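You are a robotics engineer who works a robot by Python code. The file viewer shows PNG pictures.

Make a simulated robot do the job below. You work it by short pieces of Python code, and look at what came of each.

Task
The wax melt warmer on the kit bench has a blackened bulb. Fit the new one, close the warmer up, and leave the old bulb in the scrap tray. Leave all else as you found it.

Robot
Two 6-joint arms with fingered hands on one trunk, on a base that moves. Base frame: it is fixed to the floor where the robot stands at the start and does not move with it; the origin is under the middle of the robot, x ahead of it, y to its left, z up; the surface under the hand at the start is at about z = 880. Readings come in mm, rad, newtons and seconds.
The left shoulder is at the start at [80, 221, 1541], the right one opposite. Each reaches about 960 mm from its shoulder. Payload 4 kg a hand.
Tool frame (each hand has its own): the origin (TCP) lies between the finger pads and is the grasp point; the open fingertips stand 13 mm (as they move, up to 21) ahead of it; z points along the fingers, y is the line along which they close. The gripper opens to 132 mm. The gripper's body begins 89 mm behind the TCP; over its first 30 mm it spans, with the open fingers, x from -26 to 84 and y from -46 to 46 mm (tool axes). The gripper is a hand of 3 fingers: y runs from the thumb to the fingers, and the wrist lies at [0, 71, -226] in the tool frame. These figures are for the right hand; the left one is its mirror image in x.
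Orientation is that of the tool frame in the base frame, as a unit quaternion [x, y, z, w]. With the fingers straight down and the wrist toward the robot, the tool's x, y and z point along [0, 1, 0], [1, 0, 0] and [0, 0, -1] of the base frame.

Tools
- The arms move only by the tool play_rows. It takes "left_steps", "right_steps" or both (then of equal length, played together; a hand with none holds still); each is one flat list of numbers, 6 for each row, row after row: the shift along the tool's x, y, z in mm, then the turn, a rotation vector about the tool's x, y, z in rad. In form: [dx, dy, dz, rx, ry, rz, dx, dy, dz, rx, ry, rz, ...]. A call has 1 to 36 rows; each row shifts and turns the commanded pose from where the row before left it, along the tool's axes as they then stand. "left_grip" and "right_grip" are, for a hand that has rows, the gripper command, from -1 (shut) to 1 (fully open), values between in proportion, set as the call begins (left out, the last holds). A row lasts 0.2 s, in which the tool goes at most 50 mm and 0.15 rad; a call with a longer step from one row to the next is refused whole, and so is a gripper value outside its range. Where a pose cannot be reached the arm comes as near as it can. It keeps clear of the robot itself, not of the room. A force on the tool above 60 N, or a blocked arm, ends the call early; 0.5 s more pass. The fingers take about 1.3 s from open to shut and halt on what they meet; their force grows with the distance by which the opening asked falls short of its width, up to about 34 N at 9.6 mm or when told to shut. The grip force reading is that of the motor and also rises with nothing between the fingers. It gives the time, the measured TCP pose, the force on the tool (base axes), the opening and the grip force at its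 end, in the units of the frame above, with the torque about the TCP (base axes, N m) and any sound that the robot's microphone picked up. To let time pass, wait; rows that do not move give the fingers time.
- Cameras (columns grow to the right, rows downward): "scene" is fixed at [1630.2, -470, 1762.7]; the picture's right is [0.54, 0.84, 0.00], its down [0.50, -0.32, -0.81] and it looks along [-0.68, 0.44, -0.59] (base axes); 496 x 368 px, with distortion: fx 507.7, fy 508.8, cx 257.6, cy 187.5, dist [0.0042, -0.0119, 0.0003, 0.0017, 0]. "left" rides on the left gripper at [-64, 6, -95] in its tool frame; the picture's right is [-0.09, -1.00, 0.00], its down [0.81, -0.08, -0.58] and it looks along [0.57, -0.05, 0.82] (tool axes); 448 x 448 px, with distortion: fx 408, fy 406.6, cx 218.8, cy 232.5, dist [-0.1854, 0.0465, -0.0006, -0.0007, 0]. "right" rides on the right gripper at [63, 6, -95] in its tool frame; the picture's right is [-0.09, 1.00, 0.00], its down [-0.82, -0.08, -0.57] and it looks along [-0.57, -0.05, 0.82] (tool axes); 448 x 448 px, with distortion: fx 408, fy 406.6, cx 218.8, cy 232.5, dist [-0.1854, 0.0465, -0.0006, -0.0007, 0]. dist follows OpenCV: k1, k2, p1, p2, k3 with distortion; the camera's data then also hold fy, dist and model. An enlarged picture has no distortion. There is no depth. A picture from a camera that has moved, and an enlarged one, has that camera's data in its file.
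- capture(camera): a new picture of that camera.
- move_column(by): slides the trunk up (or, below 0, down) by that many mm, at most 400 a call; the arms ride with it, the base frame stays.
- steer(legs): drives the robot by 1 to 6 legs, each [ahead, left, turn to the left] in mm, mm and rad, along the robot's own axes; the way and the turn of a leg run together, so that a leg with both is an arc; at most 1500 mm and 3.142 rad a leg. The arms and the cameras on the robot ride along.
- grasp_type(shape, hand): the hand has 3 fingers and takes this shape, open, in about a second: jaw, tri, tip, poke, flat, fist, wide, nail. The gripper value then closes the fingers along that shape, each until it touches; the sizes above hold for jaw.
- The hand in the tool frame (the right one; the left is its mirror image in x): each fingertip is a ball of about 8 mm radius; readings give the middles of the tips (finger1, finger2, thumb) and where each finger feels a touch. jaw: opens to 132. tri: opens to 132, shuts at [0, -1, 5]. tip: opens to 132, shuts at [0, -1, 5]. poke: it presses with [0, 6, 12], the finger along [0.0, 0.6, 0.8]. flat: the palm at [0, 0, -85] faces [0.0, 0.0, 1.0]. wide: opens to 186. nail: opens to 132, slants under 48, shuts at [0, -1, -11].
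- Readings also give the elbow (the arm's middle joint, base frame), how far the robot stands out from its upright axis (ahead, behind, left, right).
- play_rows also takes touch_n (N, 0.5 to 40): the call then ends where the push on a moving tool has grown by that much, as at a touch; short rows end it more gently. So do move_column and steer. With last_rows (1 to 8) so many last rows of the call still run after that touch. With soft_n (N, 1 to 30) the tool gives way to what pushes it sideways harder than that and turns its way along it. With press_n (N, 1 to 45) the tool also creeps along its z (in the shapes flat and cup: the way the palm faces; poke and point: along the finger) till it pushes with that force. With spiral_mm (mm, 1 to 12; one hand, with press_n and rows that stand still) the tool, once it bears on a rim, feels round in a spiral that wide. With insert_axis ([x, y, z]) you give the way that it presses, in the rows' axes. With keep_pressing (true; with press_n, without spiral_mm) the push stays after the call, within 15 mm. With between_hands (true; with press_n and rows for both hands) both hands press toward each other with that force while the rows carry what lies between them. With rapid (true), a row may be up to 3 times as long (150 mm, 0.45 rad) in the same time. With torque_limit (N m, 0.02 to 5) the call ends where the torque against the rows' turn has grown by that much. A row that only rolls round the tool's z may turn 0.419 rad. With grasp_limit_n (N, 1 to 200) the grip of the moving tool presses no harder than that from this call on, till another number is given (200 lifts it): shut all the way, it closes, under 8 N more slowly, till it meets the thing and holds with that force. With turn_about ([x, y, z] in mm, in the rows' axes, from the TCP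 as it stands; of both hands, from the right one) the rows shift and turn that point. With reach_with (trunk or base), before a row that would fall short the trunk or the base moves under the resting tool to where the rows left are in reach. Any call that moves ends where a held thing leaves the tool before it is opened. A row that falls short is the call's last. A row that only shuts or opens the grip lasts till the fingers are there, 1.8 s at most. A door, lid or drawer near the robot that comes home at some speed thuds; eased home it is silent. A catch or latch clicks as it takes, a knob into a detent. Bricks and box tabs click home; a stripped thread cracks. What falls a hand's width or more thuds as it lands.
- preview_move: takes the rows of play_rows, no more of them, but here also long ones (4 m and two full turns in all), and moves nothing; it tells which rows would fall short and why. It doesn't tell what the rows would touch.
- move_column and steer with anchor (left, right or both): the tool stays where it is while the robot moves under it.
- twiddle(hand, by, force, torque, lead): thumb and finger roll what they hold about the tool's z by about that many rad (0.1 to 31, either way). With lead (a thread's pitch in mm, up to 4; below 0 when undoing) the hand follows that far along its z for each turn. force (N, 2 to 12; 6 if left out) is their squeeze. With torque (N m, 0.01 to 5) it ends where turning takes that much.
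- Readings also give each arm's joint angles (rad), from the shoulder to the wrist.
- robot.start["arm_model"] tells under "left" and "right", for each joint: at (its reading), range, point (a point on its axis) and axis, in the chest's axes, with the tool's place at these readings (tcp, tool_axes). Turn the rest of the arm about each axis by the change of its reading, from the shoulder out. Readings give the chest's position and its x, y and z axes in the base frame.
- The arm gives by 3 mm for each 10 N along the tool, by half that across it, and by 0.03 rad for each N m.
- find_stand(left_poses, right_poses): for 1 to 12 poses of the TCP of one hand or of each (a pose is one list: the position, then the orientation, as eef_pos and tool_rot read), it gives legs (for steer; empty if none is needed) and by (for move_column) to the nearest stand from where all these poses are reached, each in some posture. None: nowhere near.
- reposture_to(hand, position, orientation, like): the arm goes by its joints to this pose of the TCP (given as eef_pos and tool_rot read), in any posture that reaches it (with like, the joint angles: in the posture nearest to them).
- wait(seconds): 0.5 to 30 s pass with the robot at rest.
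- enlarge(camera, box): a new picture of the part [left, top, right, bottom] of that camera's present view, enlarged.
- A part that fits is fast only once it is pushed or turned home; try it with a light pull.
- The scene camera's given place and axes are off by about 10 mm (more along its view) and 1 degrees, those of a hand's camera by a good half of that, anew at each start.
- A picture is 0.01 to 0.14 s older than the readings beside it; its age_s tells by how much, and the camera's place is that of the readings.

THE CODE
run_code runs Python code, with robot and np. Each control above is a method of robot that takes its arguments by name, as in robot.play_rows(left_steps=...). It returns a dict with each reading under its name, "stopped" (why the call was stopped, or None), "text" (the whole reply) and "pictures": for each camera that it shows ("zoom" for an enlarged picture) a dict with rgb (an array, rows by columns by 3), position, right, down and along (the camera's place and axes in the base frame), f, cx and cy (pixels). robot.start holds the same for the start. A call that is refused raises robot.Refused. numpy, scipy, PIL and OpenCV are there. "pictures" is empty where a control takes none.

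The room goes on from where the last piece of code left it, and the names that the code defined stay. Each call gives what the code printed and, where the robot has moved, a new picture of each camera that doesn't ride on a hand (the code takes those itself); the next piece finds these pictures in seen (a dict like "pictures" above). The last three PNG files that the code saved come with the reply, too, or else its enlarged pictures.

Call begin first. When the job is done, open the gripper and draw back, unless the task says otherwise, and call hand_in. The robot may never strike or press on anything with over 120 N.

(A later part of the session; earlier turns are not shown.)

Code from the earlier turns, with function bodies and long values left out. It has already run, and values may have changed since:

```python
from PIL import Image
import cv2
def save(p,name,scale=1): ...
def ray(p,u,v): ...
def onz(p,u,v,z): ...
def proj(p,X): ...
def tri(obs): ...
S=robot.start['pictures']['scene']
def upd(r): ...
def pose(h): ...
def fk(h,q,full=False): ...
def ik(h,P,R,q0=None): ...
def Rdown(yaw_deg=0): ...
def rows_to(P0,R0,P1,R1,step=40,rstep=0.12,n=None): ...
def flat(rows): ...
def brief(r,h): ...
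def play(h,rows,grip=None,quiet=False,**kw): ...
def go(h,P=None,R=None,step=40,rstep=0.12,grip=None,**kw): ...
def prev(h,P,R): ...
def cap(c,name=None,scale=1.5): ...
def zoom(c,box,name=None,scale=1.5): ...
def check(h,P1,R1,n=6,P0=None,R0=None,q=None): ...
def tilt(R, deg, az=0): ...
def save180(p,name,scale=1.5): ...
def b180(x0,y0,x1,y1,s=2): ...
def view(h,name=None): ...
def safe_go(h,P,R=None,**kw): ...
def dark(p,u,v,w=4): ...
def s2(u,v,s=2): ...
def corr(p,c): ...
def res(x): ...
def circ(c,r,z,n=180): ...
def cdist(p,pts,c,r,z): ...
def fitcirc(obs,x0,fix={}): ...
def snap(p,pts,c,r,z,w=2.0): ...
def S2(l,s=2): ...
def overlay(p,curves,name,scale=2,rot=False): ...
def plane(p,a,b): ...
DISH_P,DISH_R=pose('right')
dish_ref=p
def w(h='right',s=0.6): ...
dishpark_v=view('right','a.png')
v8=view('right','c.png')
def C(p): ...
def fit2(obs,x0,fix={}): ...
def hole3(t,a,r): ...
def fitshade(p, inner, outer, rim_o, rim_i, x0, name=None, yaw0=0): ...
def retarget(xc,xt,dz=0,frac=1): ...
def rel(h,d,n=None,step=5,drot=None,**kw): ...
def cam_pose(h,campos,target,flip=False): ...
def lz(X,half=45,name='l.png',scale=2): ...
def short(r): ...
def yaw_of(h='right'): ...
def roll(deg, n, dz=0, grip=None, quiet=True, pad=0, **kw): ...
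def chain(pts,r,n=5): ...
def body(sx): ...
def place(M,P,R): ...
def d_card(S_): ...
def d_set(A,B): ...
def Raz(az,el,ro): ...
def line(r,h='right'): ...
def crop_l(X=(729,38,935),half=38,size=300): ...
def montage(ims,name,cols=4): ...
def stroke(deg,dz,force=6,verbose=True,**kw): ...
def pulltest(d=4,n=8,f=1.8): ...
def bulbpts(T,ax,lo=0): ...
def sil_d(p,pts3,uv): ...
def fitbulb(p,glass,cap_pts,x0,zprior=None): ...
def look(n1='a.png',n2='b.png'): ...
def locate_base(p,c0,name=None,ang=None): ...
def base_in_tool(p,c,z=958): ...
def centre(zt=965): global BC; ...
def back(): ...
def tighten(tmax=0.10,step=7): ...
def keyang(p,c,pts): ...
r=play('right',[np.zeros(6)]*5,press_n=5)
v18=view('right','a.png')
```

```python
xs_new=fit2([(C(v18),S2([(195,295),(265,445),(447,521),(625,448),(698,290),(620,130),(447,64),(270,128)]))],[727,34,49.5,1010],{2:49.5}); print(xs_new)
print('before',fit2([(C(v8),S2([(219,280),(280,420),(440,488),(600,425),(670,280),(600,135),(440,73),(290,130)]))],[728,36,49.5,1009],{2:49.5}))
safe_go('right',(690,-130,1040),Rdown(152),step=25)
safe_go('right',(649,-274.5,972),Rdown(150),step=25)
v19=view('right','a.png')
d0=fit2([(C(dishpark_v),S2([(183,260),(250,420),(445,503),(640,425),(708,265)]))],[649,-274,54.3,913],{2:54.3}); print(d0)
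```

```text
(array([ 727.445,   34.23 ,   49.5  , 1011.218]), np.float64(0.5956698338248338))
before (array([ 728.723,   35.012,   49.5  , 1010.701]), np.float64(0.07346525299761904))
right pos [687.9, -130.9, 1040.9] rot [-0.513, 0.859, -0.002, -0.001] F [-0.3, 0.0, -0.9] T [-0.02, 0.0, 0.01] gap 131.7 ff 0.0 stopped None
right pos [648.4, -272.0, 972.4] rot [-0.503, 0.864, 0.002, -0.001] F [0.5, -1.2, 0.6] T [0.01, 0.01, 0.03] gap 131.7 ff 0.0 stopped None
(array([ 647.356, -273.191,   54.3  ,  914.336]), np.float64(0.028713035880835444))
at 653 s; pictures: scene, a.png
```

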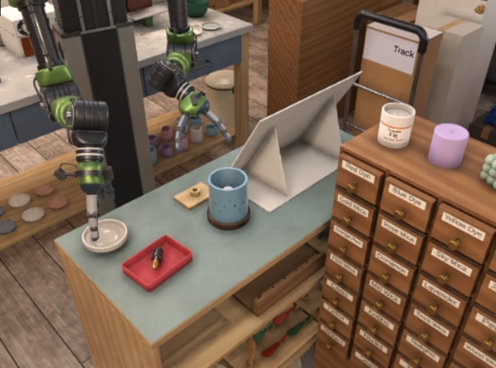

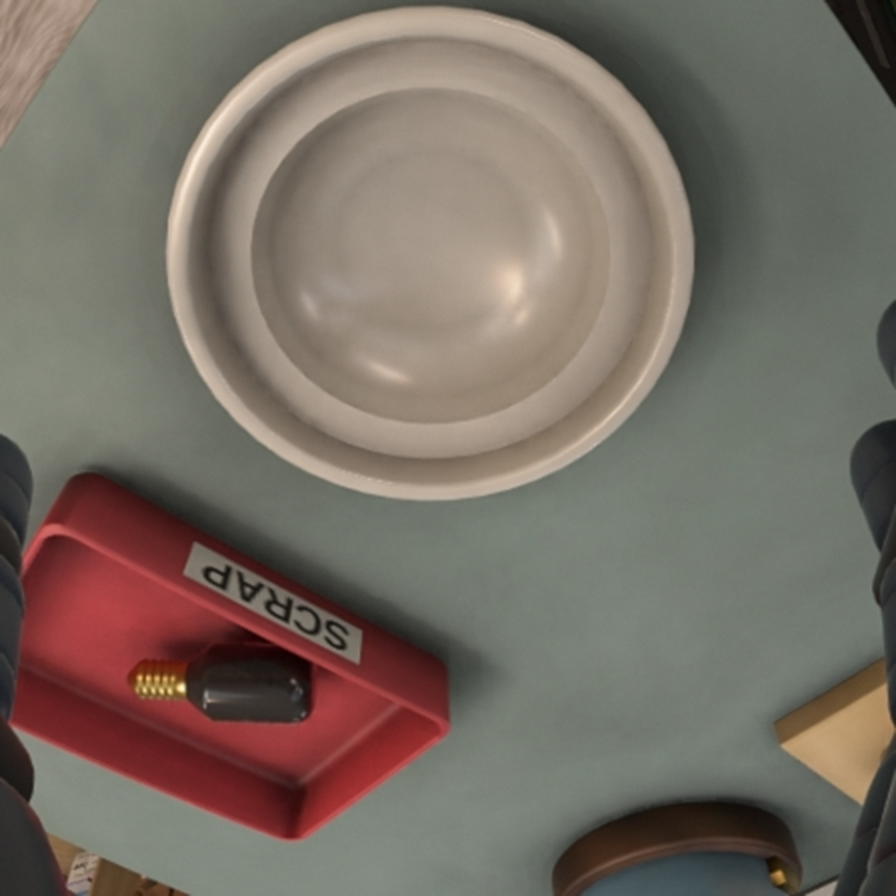

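```python
d1=fit2([(C(v19),S2([(166,255),(232,415),(430,499),(627,420),(694,255)]))],[649,-274,54.3,913],{2:54.3}); print(d1)
dref=fit2([(C(dish_ref),S2([(74,385),(240,655),(440,700),(640,655),(809,360)]))],[728,36,54.3,1023],{2:54.3}); print('dish ref',dref,DISH_P)
P0,R0=pose('right'); tgt=np.r_[d1[0][:2]+[0.5,0],911.3]
r=rel('right',tgt-P0,step=6,touch_n=3); assert not r['stopped']
view('right','a.png')
r=play('right',[np.zeros(6)],-1,grasp_limit_n=18); w()
h0=view('right','b.png'); DZ=pose('right')[0][2]
r=rel('right',[0,0,15],step=3); w(); h1=view('right','c.png')
```

```text
(array([ 648.477, -274.24 ,   54.3  ,  913.604]), np.float64(0.06477753914444165))
dish ref (array([ 726.622,   37.662,   54.3  , 1023.631]), np.float64(0.17832947364895613)) [ 728.4   36.3 1022.1]
right pos [650.7, -276.4, 909.7] rot [-0.503, 0.864, 0.002, -0.001] F [-0.2, 0.3, 0.1] T [-0.01, 0.01, 0.0] gap 131.7 ff 0.0 stopped None
right pos [650.7, -276.6, 909.4] rot [-0.503, 0.864, 0.002, -0.001] F [-0.3, -0.1, 0.2] T [0.01, 0.0, -0.02] gap 104.4 ff 18.1 stopped None
   right_touch [[9.9, 52.4, 5.1], [-10.1, 52.2, 5.2], [-1.9, -54.6, -2.4]]
pos [650.3, -276.9, 909.8] meanF [-0.29, -0.01, 0.16] T [-0.02, -0.03, 0.02] gap 101.4 ff 18.4 touch [[10.5, 52.4, 5.1], [-9.8, 53.4, 5.1], [-2.1, -52.6, -1.5]]
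right pos [651.3, -276.6, 925.7] rot [-0.503, 0.864, 0.002, -0.001] F [-0.4, 0.0, -1.0] T [-0.02, -0.02, -0.03] gap 101.4 ff 17.9 stopped None
   right_touch [[9.8, 52.7, 5.1], [-10.0, 53.4, 4.6], [-2.0, -52.7, -0.8]]
pos [651.1, -275.9, 924.0] meanF [-0.44, 0.27, -1.41] T [0.03, -0.01, 0.02] gap 101.4 ff 17.7 touch [[10.7, 52.7, 5.1], [-9.8, 54.0, 4.8], [-1.4, -53.6, -0.6]]
at 661 s; pictures: scene, a.png, b.png, c.png
```

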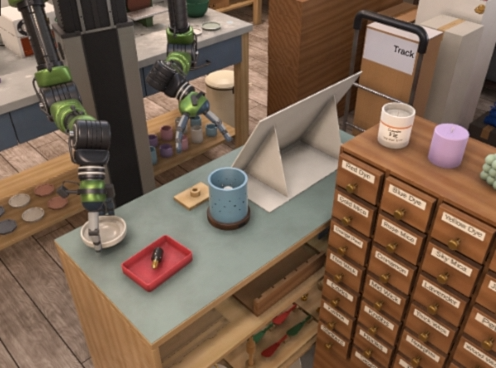

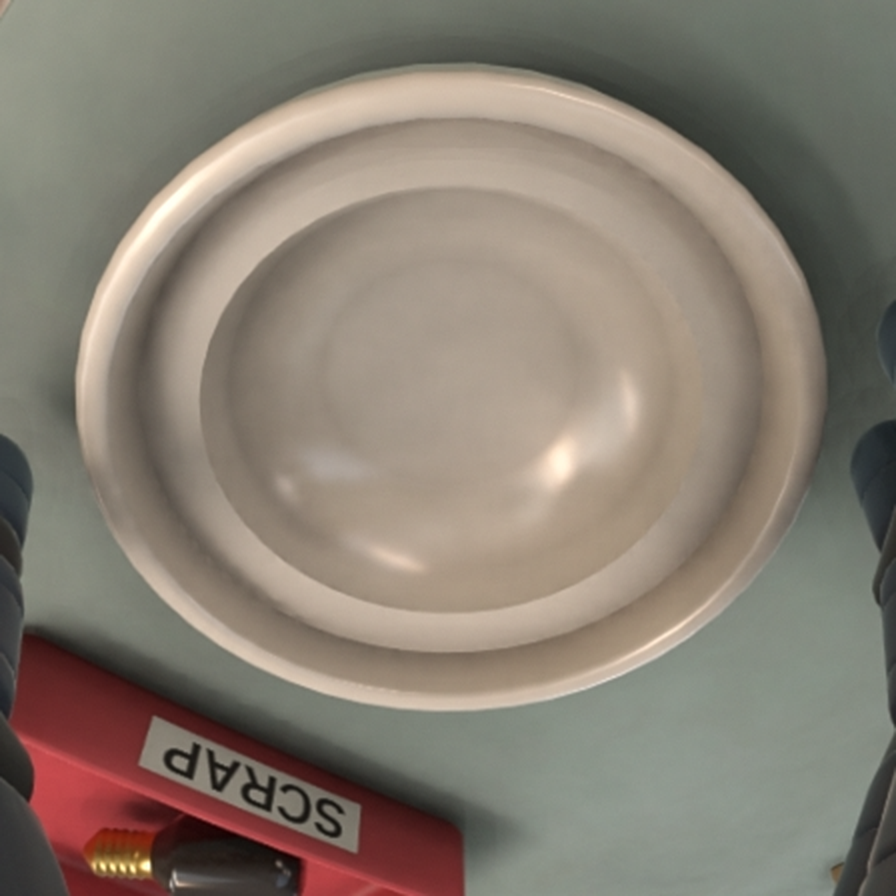

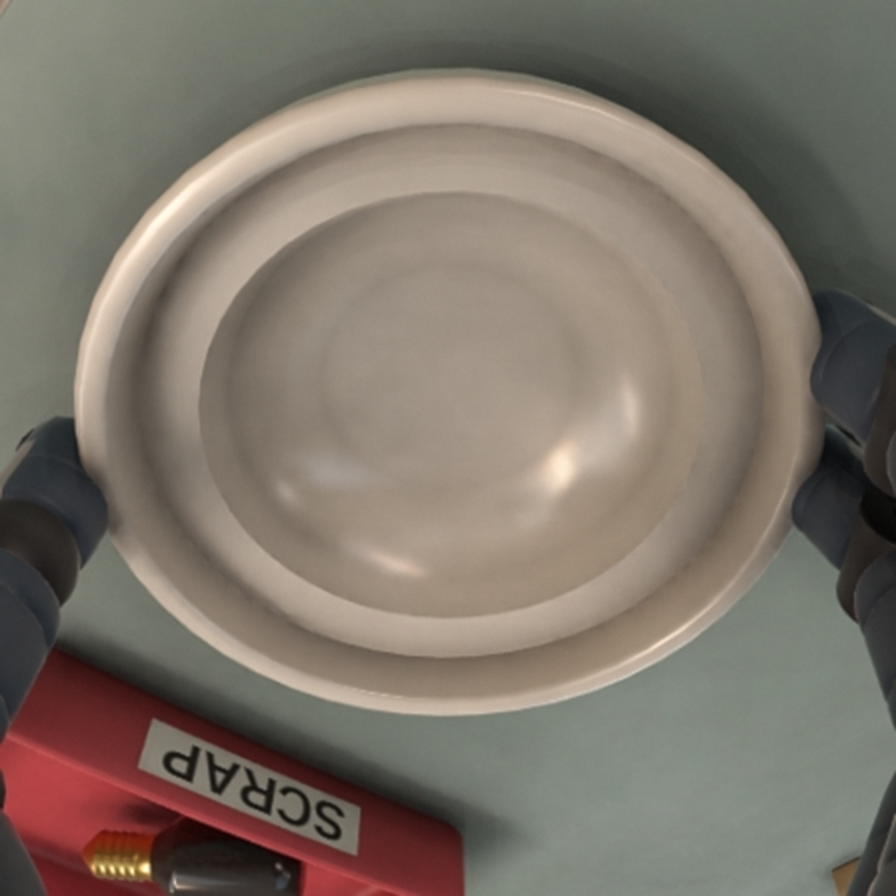

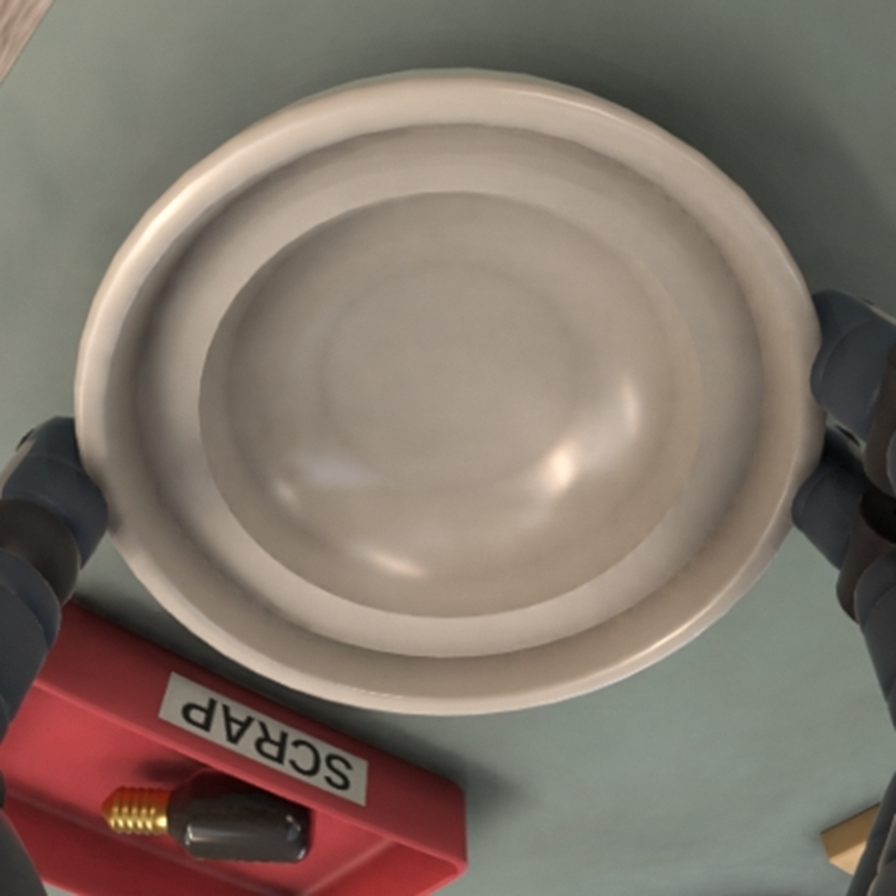

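```python
dd=fit2([(C(h1),S2([(75,395),(240,667),(445,715),(650,667),(823,370)]))],[650,-275,54.3,928],{2:54.3}); off=h1['R'].inv().apply(np.r_[dd[0][:2],dd[0][3]]-h1['P']); print(dd,off)
offref=dish_ref['R'].inv().apply(np.r_[dref[0][:2],dref[0][3]]-dish_ref['P']); print(offref)
rel('right',[0,0,70],step=12)
safe_go('right',(700,-190,1062),Rdown(155),step=18)
Rd=Rdown(163)
tgt=DISH_P+DISH_R.apply(offref)+[-1.4,-1.3,0]-Rd.apply(off); print(tgt)
safe_go('right',tgt+[0,0,42],Rd,step=18); w()
r=rel('right',[0,0,-20],step=4,touch_n=2.5); w()
view('right','a.png'); lz([728,35,1015],80,'b.png'); zoom('scene',[200,150,256,200],'c.png')
```

```text
(array([ 648.626, -273.682,   54.3  ,  928.896]), np.float64(0.10520882921920847)) [-0.708  3.269 -4.881]
[-0.855  2.062 -1.542]
right pos [650.7, -276.0, 993.0] rot [-0.503, 0.864, 0.002, -0.001] F [-0.4, -0.2, -1.1] T [-0.02, 0.0, -0.03] gap 101.4 ff 18.6 stopped None
   right_touch [[10.5, 53.4, 4.8], [-10.3, 54.4, 4.0], [-2.2, -52.8, -1.1]]
right pos [700.4, -189.3, 1065.4] rot [-0.535, 0.845, 0.0, 0.002] F [-0.2, -0.5, -0.9] T [0.03, 0.02, 0.0] gap 101.4 ff 18.2 stopped None
   right_touch [[9.7, 53.1, 5.0], [-9.7, 53.8, 5.4], [-2.1, -53.1, -1.3]]
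[ 728.14    34.729 1018.749]
right pos [727.3, 34.8, 1059.7] rot [-0.595, 0.804, -0.001, -0.001] F [0.6, -1.3, -1.3] T [-0.01, 0.0, -0.02] gap 101.7 ff 18.2 stopped None
   right_touch [[9.5, 53.5, 5.0], [-10.2, 54.1, 5.4], [-0.8, -52.8, -0.5]]
pos [727.4, 34.7, 1059.6] meanF [-0.17, -0.04, -1.06] T [-0.04, 0.03, 0.0] gap 101.7 ff 18.0 touch [[9.7, 53.4, 4.8], [-8.8, 53.4, 4.9], [-0.7, -53.1, -1.1]]
right pos [727.5, 34.0, 1038.0] rot [-0.595, 0.804, -0.001, -0.001] F [-0.6, 0.1, -0.7] T [-0.03, -0.03, -0.03] gap 101.7 ff 17.9 stopped None
   right_touch [[9.6, 52.7, 4.7], [-11.1, 53.6, 5.2], [-2.2, -52.6, -0.2]]
pos [727.5, 34.3, 1038.1] meanF [-0.29, -0.15, -1.57] T [0.05, 0.01, 0.0] gap 101.7 ff 18.6 touch [[9.8, 52.6, 5.1], [-10.2, 53.6, 4.8], [-0.5, -53.3, -0.5]]
at 670 s; pictures: scene, a.png, b.png, c.png
```

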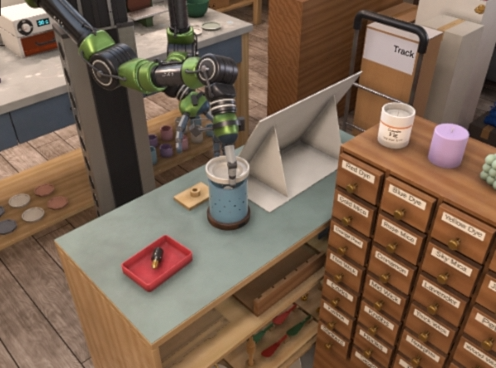

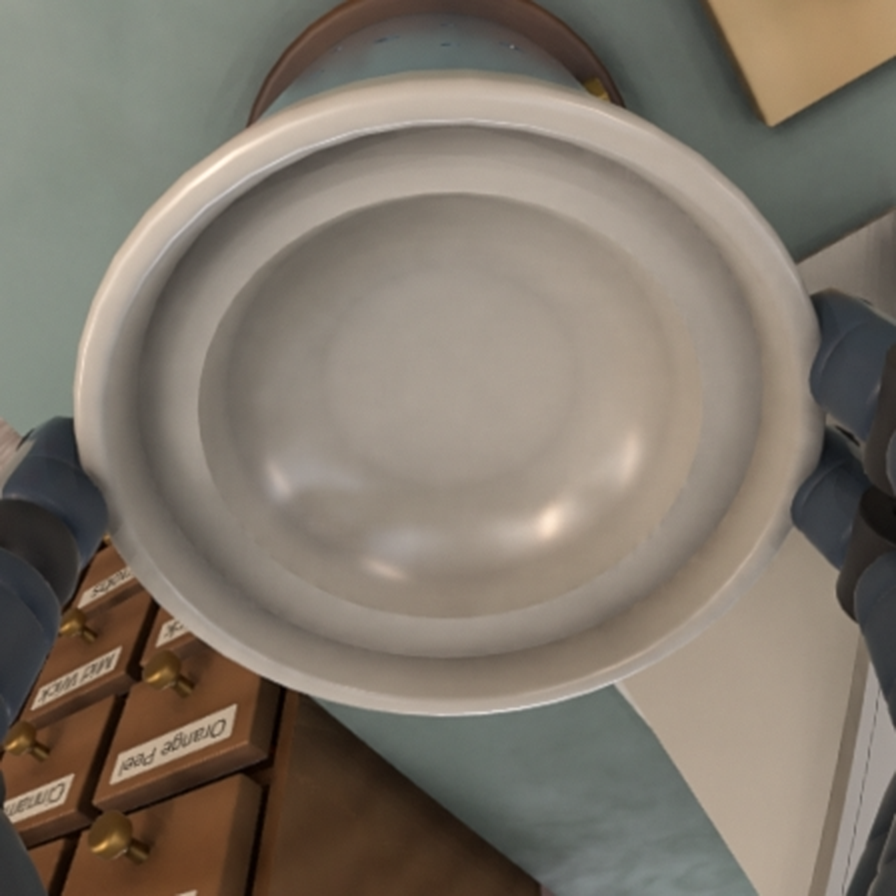

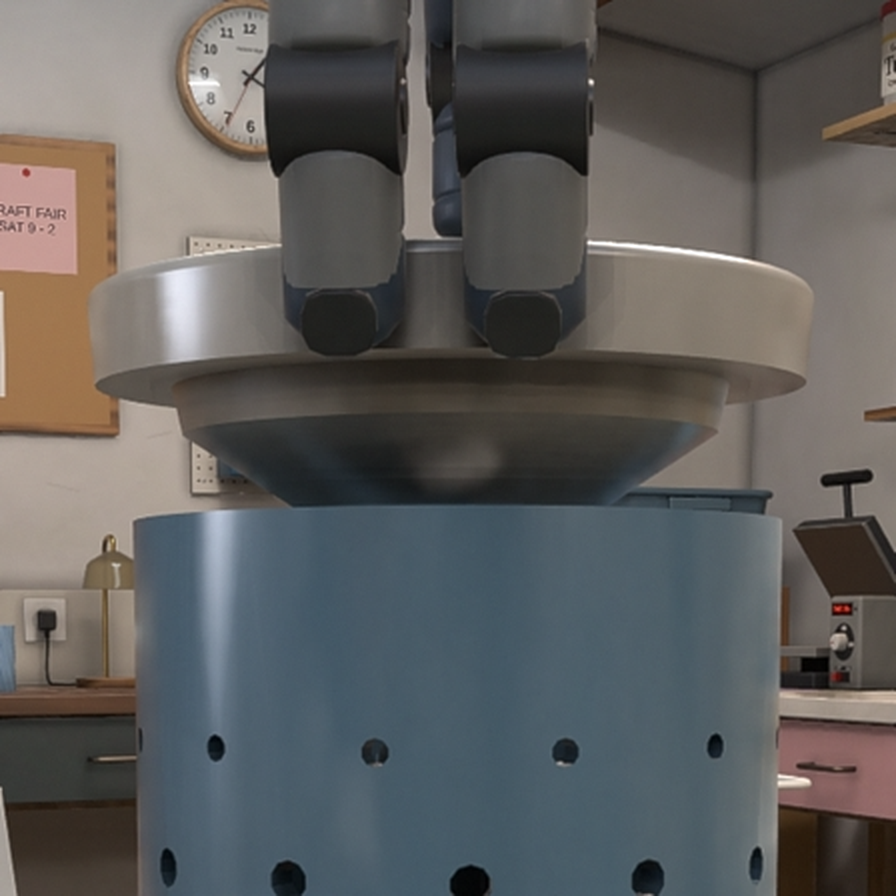

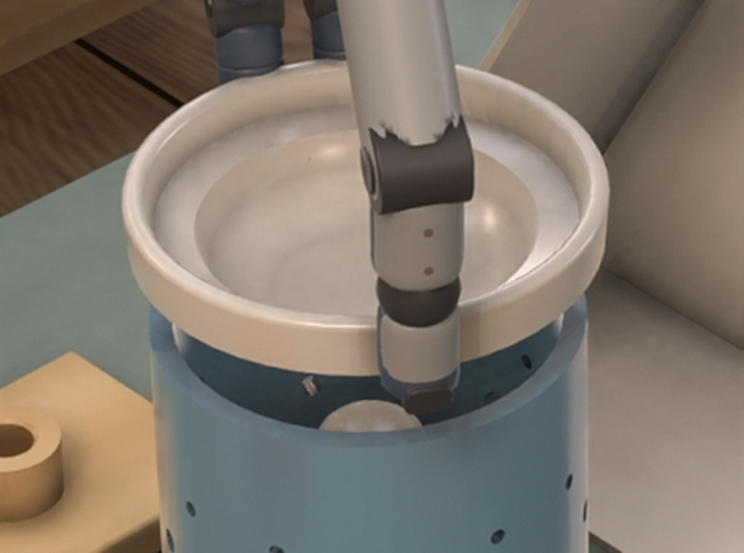

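```python
r=rel('right',[2.6,-1.4,-4],n=3); view('right','a.png')
r=rel('right',[0,0,-22],n=20,touch_n=3); r=w()
lz([728,35,1005],80,'b.png'); zoom('scene',[200,150,256,200],'c.png')
```

```text
right pos [732.8, 33.4, 1034.4] rot [-0.595, 0.804, 0.0, 0.0] F [-0.2, 0.0, -1.0] T [0.01, -0.04, 0.01] gap 101.7 ff 18.3 stopped None
   right_touch [[10.0, 53.5, 5.5], [-9.3, 54.2, 4.9], [-1.4, -53.1, -1.0]]
right pos [731.2, 33.6, 1018.4] rot [-0.594, 0.804, 0.001, -0.001] F [-0.2, -1.1, 0.7] T [0.04, 0.09, 0.02] gap 102.5 ff 18.1 stopped stopped in row 18 (right hand): the force on the tool changed by as much as was asked; the commanded pose now lies on the row's line, as far along as the tool got
   right_touch [[10.6, 53.3, 4.5], [-10.1, 54.4, 5.2], [-1.0, -53.1, -0.1]]
pos [731.1, 33.7, 1018.4] meanF [0.01, -0.19, 0.73] T [0.03, 0.11, 0.02] gap 102.5 ff 18.4 touch [[9.7, 52.5, 4.8], [-10.5, 54.1, 5.3], [-1.4, -53.1, -0.6]]
at 676 s; pictures: scene, a.png, b.png, c.png
```

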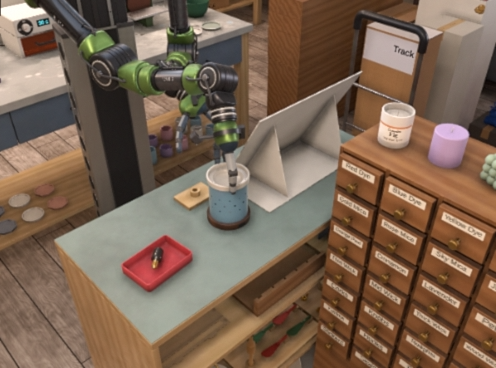

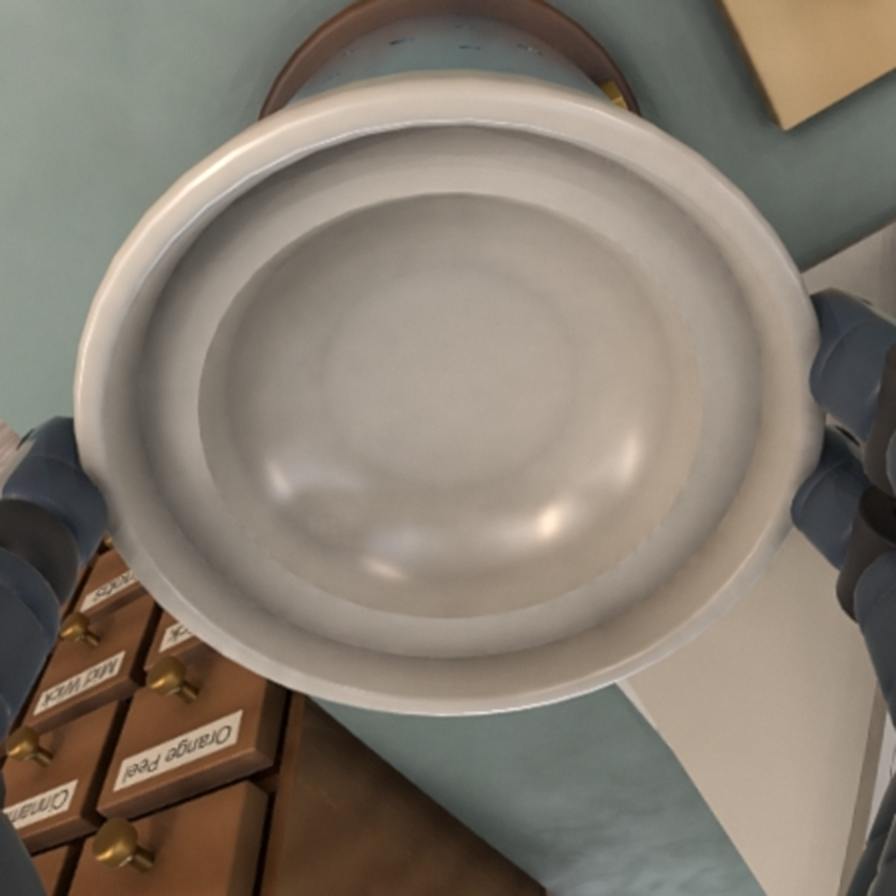

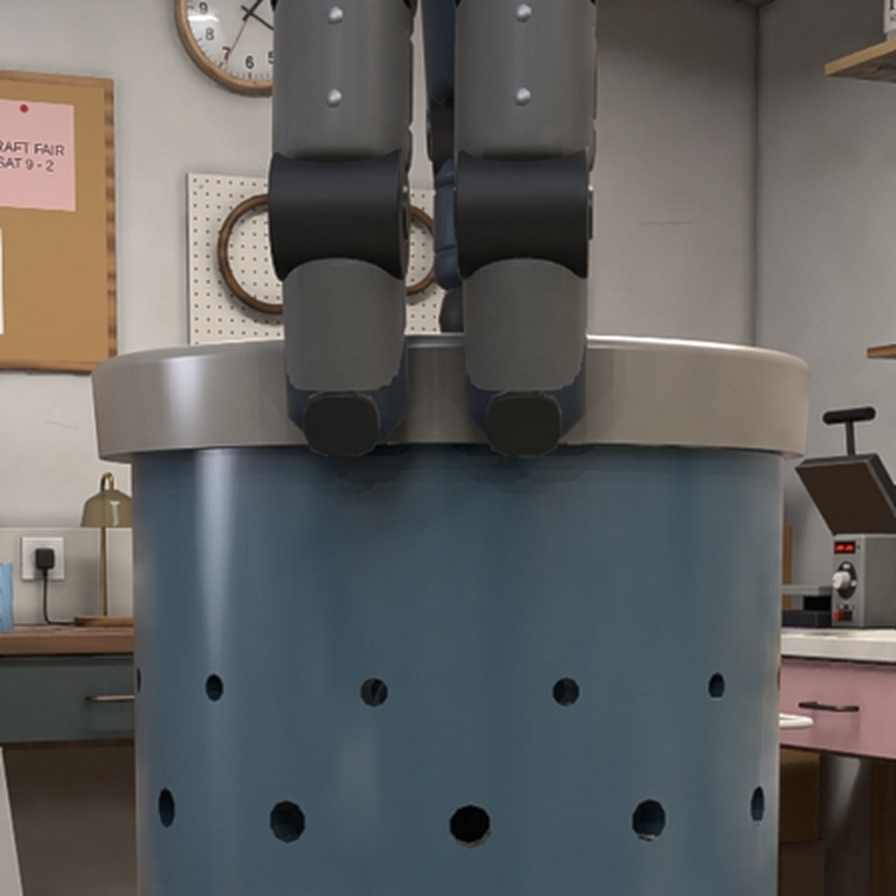

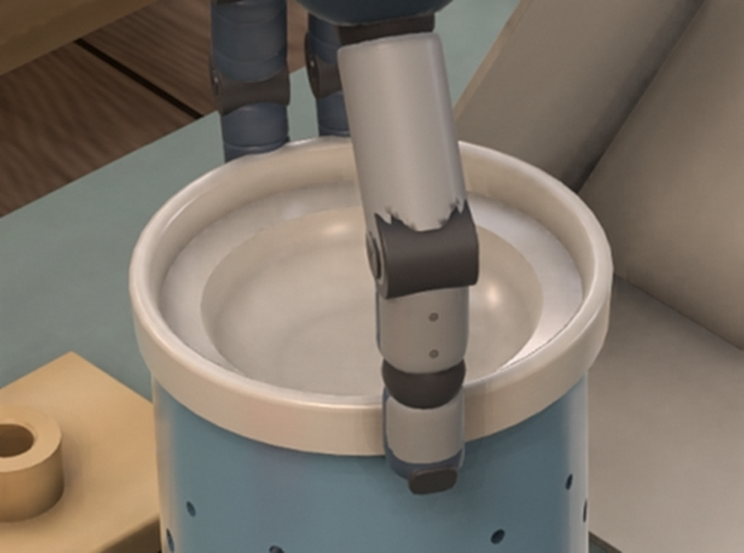

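```python
r=rel('right',[-0.2,-0.6,0],n=2)
play('right',[np.zeros(6)],1); w()
rel('right',[0,0,60],step=10)
safe_go('right',(690,-100,1075),Rdown(160),step=25)
v20=view('right','a.png'); lz([728,35,955],110,'b.png'); zoom('scene',[160,140,290,250],'c.png')
```

```text
right pos [730.4, 32.3, 1019.4] rot [-0.594, 0.804, 0.001, 0.0] F [-0.2, -0.4, -0.2] T [0.0, 0.03, -0.03] gap 102.5 ff 18.5 stopped None
   right_touch [[9.3, 53.7, 4.5], [-9.9, 54.0, 5.2], [-0.2, -53.6, -0.7]]
right pos [730.2, 33.0, 1018.6] rot [-0.594, 0.804, 0.0, 0.0] F [0.4, 0.7, -0.7] T [0.03, -0.02, -0.01] gap 131.8 ff 0.0 stopped None
pos [730.2, 33.0, 1018.5] meanF [0.05, 0.2, 0.27] T [-0.02, 0.01, 0.0] gap 131.8 ff 0.1 touch None
right pos [730.9, 32.1, 1078.6] rot [-0.594, 0.804, 0.0, 0.0] F [0.4, 0.5, -0.6] T [0.04, 0.02, -0.03] gap 131.8 ff 0.2 stopped None
right pos [690.1, -100.9, 1076.1] rot [-0.575, 0.818, -0.002, -0.001] F [-0.6, -1.0, -0.3] T [0.0, -0.01, 0.01] gap 131.8 ff 0.2 stopped None
at 683 s; pictures: scene, a.png, b.png, c.png
```

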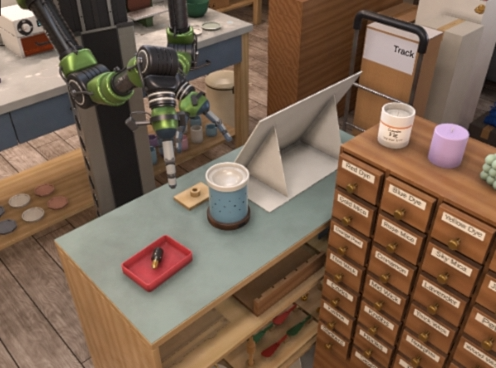

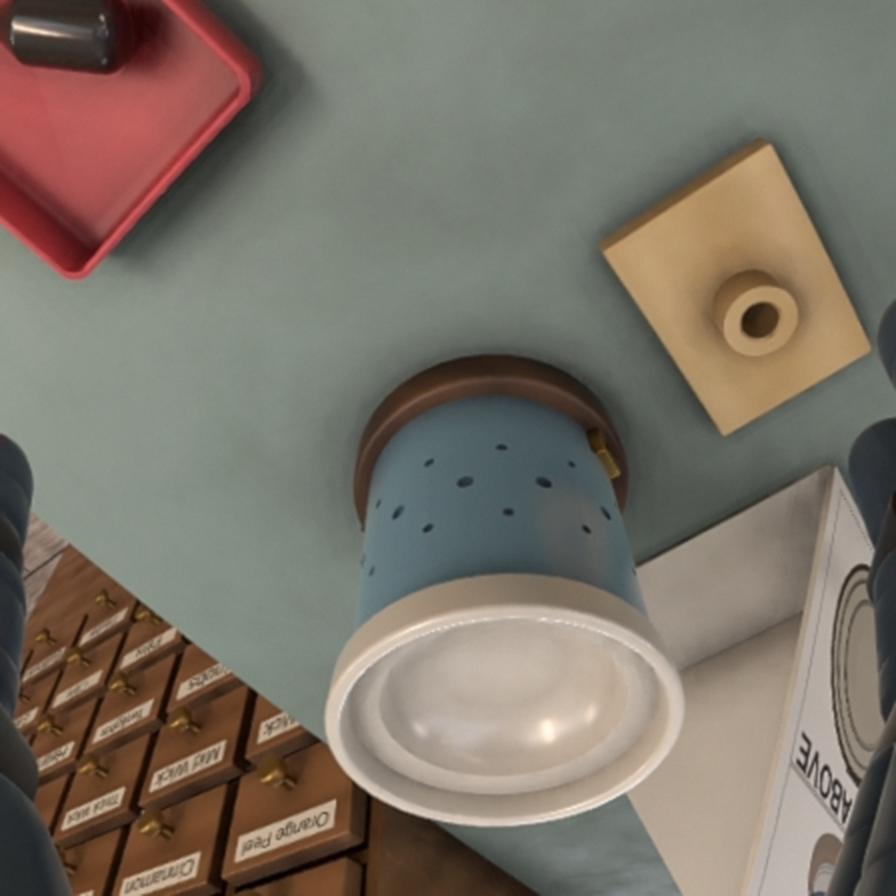

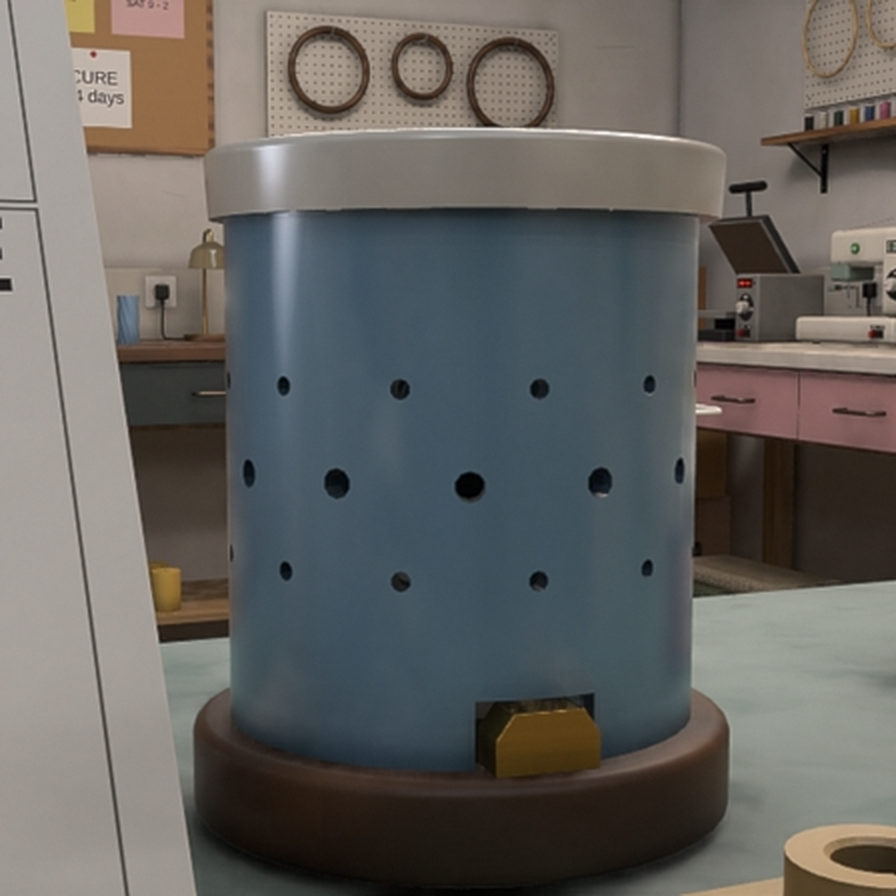

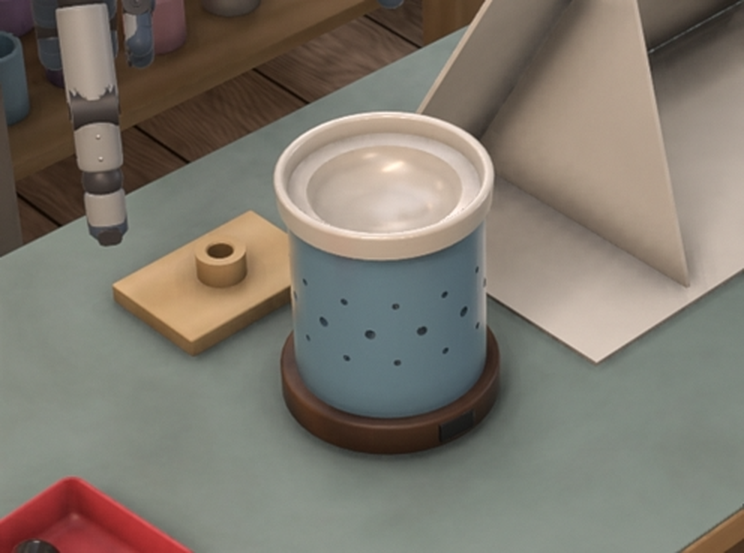

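```python
safe_go('right',(620,-220,1050),Rdown(145),step=25)
r=upd(robot.move_column(by=118)); print(r['stopped'],r['left_eef_pos'],r['right_eef_pos'])
P0,R0=pose('left')
try: safe_go('left',(450,330,1080),tilt(Rdown(-90),30,0),step=25)
except RuntimeError as e: print(e)
E=cap('scene')
a=cv2.resize(S['rgb'].astype(np.uint8),None,fx=1.5,fy=1.5,interpolation=cv2.INTER_CUBIC); b=cv2.resize(E['rgb'].astype(np.uint8),None,fx=1.5,fy=1.5,interpolation=cv2.INTER_CUBIC)
Image.fromarray(np.hstack([b,np.clip(3*np.abs(a.astype(int)-b),0,255).astype(np.uint8)])).save('a.png')
zoom('scene',[105,140,285,300],'b.png',2)
```

```text
right pos [618.2, -218.2, 1051.0] rot [-0.462, 0.887, 0.002, 0.001] F [0.8, -0.5, -0.7] T [-0.03, -0.03, 0.0] gap 131.8 ff 0.0 stopped None
None [494.7, 89.9, 1090.5] [618.4, -217.5, 1167.2]
left pos [450.0, 330.4, 1079.5] rot [0.966, 0.0, 0.259, 0.003] F [0.1, 0.3, 0.0] T [0.02, -0.01, -0.02] gap 131.8 ff 0.1 stopped None
at 689 s; pictures: scene, a.png, b.png
```

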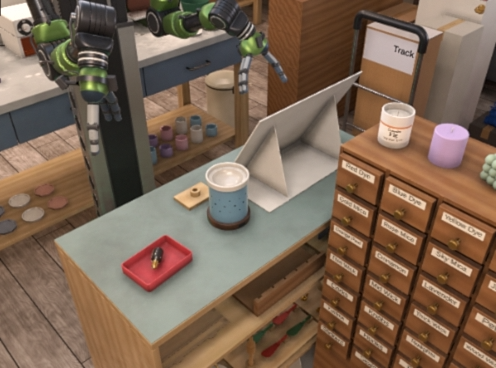

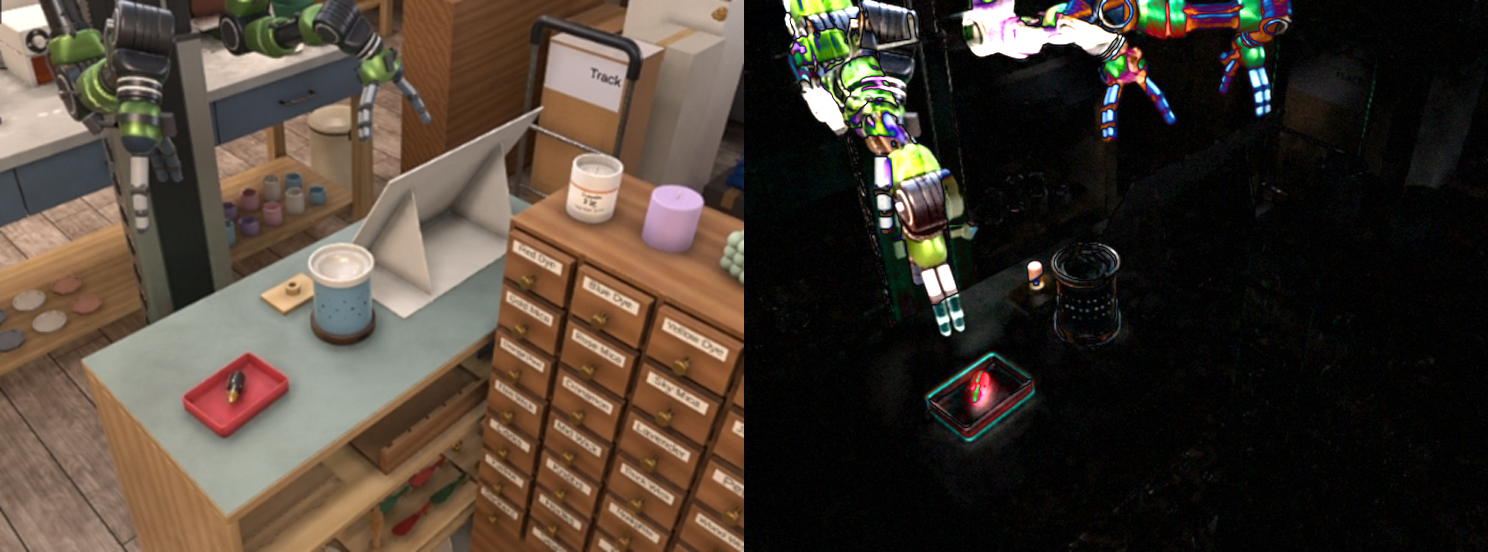

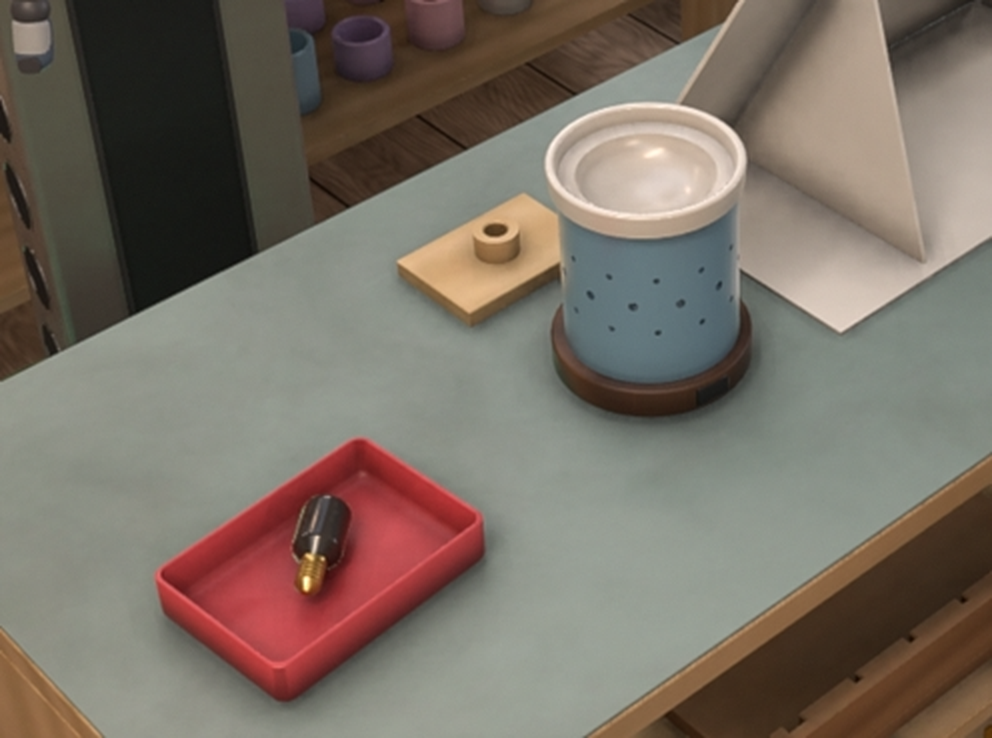

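Request:
hand_in()

```text
Handed in.
```

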